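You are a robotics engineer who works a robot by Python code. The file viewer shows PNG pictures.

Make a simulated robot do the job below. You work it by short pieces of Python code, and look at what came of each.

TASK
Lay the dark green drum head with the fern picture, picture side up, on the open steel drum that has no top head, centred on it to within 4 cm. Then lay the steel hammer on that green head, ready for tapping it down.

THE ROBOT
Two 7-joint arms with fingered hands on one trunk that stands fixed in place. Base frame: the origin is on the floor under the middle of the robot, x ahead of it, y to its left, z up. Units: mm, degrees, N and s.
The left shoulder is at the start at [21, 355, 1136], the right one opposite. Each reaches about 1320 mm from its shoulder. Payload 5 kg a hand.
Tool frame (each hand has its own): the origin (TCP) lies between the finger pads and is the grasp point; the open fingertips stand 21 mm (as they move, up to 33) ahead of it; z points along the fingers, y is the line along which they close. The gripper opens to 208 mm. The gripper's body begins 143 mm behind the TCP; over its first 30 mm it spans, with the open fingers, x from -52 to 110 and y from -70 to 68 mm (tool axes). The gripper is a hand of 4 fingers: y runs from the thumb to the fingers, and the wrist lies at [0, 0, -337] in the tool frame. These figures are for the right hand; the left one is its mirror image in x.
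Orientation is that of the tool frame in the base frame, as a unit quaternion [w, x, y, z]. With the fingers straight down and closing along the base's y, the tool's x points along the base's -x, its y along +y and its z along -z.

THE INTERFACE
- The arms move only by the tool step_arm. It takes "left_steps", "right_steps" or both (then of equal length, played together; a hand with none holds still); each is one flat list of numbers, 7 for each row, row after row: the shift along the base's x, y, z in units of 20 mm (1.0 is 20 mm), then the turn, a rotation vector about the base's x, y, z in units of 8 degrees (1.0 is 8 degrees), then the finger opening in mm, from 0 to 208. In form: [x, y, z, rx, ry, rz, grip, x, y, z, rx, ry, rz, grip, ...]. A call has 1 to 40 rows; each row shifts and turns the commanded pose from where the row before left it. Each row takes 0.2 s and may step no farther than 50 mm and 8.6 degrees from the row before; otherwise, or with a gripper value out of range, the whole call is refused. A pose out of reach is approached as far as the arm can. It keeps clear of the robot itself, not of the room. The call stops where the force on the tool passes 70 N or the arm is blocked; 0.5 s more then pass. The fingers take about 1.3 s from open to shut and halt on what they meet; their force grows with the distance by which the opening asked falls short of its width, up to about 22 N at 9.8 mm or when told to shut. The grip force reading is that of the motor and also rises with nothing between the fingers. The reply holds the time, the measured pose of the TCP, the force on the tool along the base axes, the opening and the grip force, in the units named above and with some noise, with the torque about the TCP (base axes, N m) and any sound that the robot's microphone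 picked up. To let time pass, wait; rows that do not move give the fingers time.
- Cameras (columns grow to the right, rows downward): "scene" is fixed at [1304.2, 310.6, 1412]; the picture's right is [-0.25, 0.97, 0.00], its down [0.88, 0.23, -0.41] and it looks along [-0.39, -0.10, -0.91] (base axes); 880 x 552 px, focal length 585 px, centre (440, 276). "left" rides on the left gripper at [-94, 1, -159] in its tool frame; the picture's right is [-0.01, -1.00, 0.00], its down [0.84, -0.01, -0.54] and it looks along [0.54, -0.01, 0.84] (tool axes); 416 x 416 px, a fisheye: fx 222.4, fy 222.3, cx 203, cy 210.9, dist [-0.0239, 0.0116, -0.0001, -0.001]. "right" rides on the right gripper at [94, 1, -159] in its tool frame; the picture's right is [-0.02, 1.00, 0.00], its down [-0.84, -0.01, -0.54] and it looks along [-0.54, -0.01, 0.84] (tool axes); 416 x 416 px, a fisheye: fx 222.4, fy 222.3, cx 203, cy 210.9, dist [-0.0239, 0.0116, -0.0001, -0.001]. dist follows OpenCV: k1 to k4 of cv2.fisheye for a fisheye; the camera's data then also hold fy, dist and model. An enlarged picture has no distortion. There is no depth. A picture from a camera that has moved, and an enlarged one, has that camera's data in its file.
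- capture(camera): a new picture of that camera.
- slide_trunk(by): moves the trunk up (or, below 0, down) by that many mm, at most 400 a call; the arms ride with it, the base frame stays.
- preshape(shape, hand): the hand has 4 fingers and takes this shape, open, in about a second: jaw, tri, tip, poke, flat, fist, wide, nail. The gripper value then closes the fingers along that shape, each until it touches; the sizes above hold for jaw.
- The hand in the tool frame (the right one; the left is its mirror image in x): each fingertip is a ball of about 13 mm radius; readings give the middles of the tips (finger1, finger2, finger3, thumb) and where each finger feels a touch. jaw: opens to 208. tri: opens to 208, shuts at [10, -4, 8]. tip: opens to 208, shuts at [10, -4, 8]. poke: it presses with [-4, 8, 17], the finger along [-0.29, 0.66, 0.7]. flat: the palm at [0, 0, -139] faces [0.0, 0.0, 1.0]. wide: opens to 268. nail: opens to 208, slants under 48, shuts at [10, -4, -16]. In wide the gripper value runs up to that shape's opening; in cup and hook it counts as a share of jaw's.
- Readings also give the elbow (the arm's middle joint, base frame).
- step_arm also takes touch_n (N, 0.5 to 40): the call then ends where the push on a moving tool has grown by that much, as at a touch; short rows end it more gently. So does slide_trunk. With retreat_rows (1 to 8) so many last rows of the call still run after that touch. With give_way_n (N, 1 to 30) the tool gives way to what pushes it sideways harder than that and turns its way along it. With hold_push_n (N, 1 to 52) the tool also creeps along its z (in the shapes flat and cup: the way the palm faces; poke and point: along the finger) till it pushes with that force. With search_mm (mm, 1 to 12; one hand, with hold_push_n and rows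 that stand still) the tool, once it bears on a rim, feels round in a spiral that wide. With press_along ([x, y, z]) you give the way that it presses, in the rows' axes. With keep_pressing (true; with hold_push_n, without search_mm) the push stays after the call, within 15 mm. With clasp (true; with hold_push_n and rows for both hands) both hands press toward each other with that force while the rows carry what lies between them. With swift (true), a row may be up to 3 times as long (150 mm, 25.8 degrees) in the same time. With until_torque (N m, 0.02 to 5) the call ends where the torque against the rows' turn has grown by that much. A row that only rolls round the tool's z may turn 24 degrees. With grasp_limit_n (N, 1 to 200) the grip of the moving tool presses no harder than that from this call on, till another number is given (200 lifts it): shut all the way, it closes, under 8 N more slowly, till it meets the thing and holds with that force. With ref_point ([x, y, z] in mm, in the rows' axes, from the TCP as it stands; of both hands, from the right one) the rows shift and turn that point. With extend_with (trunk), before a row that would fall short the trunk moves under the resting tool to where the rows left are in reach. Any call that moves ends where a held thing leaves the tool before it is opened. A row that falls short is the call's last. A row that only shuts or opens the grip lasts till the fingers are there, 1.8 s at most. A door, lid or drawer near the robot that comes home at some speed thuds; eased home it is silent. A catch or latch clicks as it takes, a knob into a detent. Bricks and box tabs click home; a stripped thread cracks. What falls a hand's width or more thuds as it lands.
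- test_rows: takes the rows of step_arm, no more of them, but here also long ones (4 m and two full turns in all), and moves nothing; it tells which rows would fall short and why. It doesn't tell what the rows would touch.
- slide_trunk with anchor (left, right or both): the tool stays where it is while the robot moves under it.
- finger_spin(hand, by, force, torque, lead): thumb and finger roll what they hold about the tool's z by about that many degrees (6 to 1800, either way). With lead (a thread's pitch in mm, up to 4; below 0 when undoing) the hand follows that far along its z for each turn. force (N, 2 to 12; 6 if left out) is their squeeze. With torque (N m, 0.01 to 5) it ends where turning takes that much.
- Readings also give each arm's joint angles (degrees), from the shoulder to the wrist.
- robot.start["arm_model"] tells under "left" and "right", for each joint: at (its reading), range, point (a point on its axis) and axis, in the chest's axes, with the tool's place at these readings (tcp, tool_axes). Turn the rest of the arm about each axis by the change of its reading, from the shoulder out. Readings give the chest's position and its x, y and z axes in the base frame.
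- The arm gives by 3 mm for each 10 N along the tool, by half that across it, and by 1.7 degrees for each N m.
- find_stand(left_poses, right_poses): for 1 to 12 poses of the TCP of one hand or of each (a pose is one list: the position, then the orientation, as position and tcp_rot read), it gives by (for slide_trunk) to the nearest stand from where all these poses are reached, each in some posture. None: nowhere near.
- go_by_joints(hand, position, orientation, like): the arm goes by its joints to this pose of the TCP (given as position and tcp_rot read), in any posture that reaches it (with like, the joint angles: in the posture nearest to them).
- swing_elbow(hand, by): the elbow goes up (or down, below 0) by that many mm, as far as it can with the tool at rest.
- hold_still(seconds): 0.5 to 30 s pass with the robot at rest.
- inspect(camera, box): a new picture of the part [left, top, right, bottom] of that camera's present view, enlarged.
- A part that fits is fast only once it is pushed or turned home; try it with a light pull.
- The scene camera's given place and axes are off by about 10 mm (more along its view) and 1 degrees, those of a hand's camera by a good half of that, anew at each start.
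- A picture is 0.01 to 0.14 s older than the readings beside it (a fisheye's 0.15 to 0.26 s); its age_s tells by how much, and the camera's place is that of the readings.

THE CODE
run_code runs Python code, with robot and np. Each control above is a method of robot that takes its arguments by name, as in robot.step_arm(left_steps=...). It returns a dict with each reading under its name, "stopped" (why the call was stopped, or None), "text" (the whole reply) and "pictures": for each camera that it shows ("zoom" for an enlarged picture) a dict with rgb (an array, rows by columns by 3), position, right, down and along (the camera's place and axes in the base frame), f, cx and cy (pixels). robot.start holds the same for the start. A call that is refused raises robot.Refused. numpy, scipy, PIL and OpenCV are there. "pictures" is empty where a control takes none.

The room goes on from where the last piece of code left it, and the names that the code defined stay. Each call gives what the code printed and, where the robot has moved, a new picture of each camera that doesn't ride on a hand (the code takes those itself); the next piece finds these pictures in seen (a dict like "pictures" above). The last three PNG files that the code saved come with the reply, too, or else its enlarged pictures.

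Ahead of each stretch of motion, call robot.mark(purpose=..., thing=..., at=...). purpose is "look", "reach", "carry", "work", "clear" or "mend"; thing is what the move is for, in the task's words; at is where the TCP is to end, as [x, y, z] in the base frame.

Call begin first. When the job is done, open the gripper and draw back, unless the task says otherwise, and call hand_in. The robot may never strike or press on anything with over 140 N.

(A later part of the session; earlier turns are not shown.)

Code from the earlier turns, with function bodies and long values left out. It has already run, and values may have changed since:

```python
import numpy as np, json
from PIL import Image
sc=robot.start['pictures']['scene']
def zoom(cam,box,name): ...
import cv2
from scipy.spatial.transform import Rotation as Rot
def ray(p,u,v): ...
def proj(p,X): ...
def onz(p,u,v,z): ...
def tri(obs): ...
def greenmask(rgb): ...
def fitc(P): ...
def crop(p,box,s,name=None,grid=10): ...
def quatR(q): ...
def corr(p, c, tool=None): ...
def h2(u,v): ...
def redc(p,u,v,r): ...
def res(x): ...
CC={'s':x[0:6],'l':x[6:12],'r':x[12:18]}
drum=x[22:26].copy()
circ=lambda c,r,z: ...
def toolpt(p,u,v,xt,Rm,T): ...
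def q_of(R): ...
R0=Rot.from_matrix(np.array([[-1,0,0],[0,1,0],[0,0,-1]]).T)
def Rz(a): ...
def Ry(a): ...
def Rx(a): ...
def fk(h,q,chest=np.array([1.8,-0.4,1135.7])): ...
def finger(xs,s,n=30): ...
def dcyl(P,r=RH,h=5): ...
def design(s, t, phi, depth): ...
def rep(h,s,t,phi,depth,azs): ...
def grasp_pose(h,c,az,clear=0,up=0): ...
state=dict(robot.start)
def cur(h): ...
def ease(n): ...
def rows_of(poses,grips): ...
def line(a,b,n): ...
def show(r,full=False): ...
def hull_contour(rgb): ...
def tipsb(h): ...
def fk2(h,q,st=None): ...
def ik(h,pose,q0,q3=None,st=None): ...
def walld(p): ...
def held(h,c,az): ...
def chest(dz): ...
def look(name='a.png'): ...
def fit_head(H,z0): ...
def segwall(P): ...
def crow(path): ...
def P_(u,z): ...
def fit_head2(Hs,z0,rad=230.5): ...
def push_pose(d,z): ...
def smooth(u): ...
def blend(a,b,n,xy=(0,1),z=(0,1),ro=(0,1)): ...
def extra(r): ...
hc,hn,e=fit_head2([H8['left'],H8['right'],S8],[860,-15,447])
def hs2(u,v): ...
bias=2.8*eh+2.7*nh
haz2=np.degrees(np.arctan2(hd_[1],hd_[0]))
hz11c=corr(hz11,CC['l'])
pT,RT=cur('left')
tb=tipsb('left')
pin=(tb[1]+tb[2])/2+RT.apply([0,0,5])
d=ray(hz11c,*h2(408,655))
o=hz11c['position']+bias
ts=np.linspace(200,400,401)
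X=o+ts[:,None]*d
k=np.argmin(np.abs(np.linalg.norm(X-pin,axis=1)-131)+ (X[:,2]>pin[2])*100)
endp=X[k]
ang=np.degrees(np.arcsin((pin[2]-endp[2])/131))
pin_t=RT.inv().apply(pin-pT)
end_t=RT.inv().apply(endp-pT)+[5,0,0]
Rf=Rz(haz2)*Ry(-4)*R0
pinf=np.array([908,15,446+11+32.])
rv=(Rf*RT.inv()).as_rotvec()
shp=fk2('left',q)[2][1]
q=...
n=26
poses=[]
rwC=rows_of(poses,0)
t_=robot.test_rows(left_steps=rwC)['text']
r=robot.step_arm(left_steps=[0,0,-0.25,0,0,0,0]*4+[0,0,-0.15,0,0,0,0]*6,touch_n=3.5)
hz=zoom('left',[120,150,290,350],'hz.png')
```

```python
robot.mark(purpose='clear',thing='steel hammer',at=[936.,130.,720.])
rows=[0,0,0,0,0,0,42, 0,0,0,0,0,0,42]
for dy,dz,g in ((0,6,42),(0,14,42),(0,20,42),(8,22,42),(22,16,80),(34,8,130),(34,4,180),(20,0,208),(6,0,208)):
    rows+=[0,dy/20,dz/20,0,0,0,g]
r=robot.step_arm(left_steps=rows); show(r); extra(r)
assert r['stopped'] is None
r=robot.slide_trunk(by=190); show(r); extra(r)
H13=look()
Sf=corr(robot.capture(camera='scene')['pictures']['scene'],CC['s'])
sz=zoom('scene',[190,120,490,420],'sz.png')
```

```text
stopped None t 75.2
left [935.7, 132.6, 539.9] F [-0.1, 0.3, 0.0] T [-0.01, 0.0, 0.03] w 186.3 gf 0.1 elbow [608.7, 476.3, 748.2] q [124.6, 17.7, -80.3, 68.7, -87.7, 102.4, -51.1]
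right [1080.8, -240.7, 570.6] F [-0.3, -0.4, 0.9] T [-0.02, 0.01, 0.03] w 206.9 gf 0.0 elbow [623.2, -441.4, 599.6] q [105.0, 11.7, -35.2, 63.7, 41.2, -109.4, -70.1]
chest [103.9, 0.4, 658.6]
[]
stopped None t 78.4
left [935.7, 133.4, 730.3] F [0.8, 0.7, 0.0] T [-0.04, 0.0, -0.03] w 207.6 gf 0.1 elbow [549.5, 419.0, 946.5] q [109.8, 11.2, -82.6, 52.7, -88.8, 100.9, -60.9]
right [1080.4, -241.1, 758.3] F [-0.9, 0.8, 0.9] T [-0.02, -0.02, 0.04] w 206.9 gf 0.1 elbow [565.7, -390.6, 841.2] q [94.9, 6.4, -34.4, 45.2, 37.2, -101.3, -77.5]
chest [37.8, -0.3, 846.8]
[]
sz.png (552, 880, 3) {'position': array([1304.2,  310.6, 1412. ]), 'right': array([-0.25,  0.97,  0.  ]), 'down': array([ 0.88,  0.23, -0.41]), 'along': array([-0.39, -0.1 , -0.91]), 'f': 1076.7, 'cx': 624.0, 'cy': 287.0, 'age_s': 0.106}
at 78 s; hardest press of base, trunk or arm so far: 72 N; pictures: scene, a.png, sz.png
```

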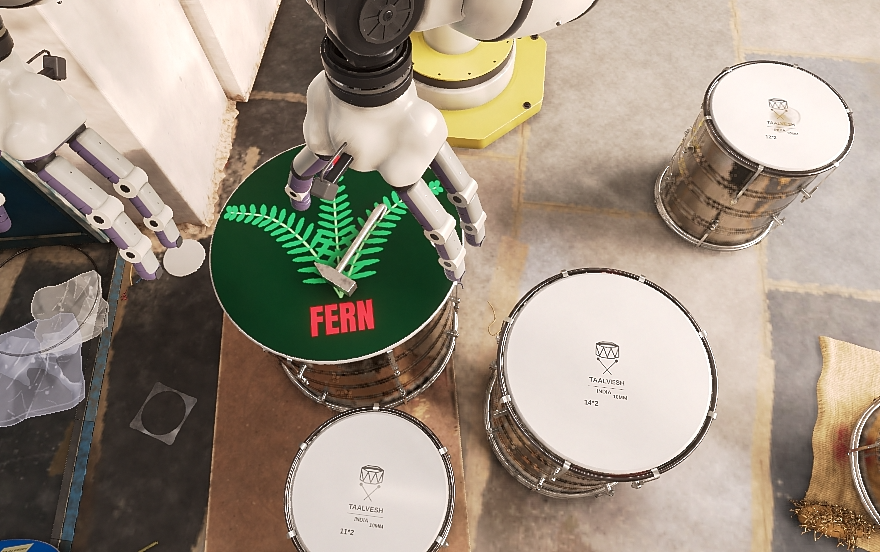

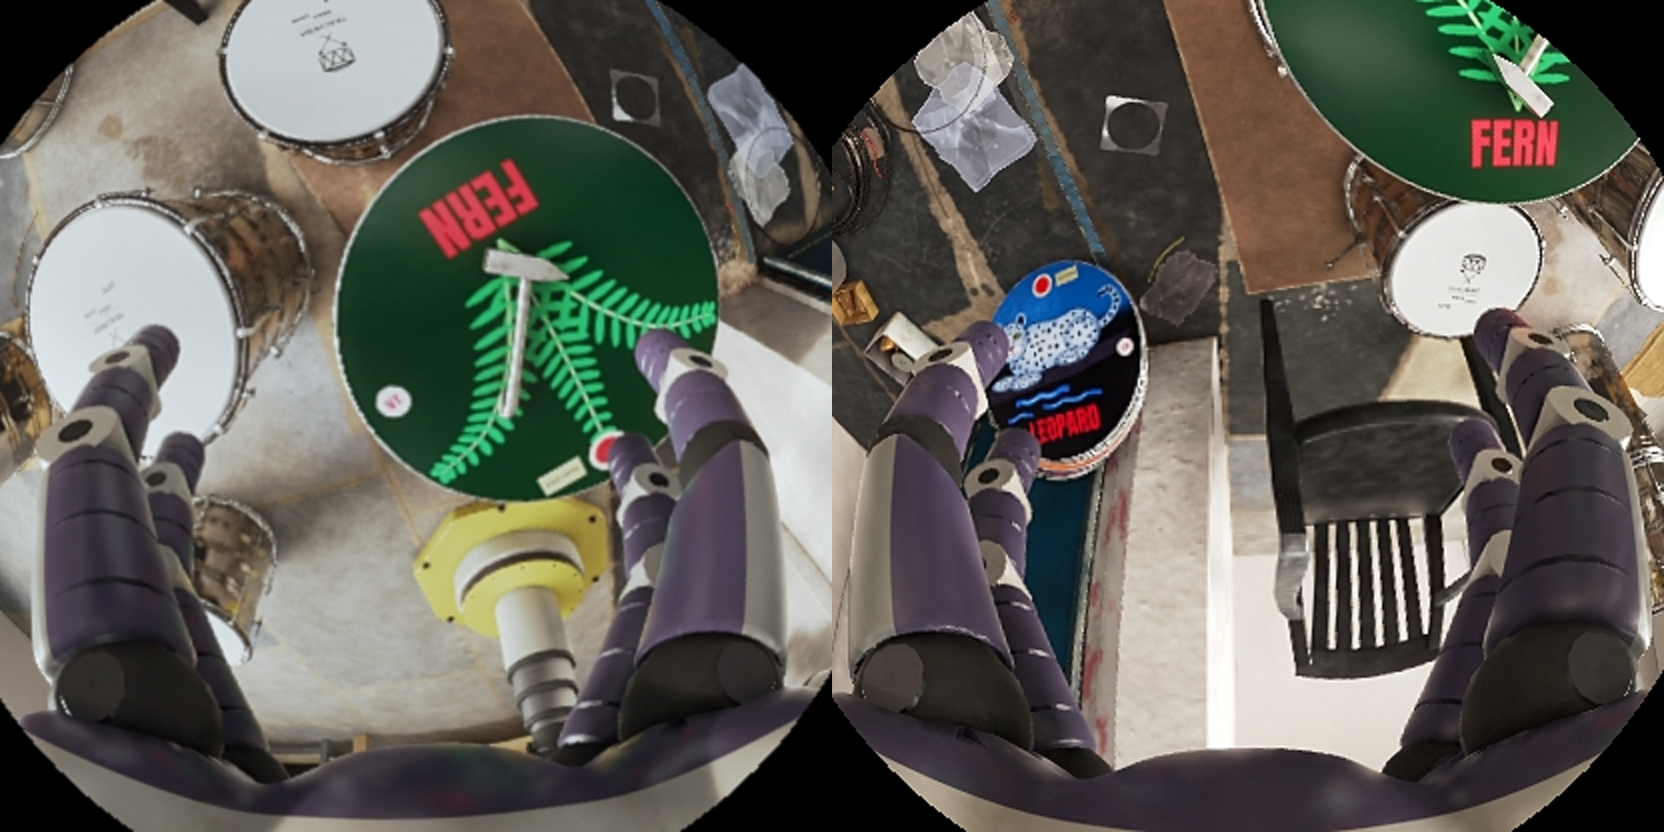

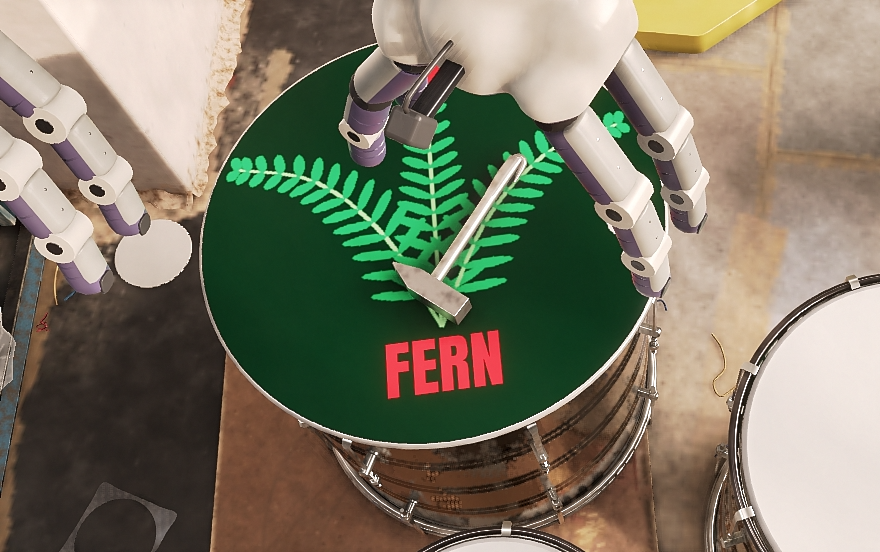

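```python
hcf,hnf,e=fit_head2([H13['left'],H13['right'],Sf],[856,-15,447]); print(hcf,np.degrees(np.arccos(hnf[2])),e,'offset',hcf[:2]-drum[:2])
g0=cv2.cvtColor(sc['rgb'],cv2.COLOR_RGB2GRAY).astype(np.float32); g1=cv2.cvtColor(Sf['rgb'],cv2.COLOR_RGB2GRAY).astype(np.float32)
for n,(l,t,r_,b) in (('open drum',(295,368,400,400)),('hammer drum',(282,480,345,548)),('small drum',(700,60,745,130)),('support drum',(484,440,520,485))):
    m=cv2.matchTemplate(g1[t-4:b+4,l-4:r_+4],g0[t:b,l:r_],cv2.TM_CCOEFF_NORMED); print(n,np.array(cv2.minMaxLoc(m)[3])-4,round(m.max(),2))
```

```text
[855.39 -15.16 448.41] 0.7415715129973613 0.42245651561038344 offset [-3.7  -0.07]
open drum [0 0] 0.86
hammer drum [0 1] 0.89
small drum [0 0] 0.87
support drum [0 0] 0.6
at 78 s; hardest press of base, trunk or arm so far: 72 N; pictures: none, as the robot has not moved
```

Request:
hand_in()

```text
Handed in.
```

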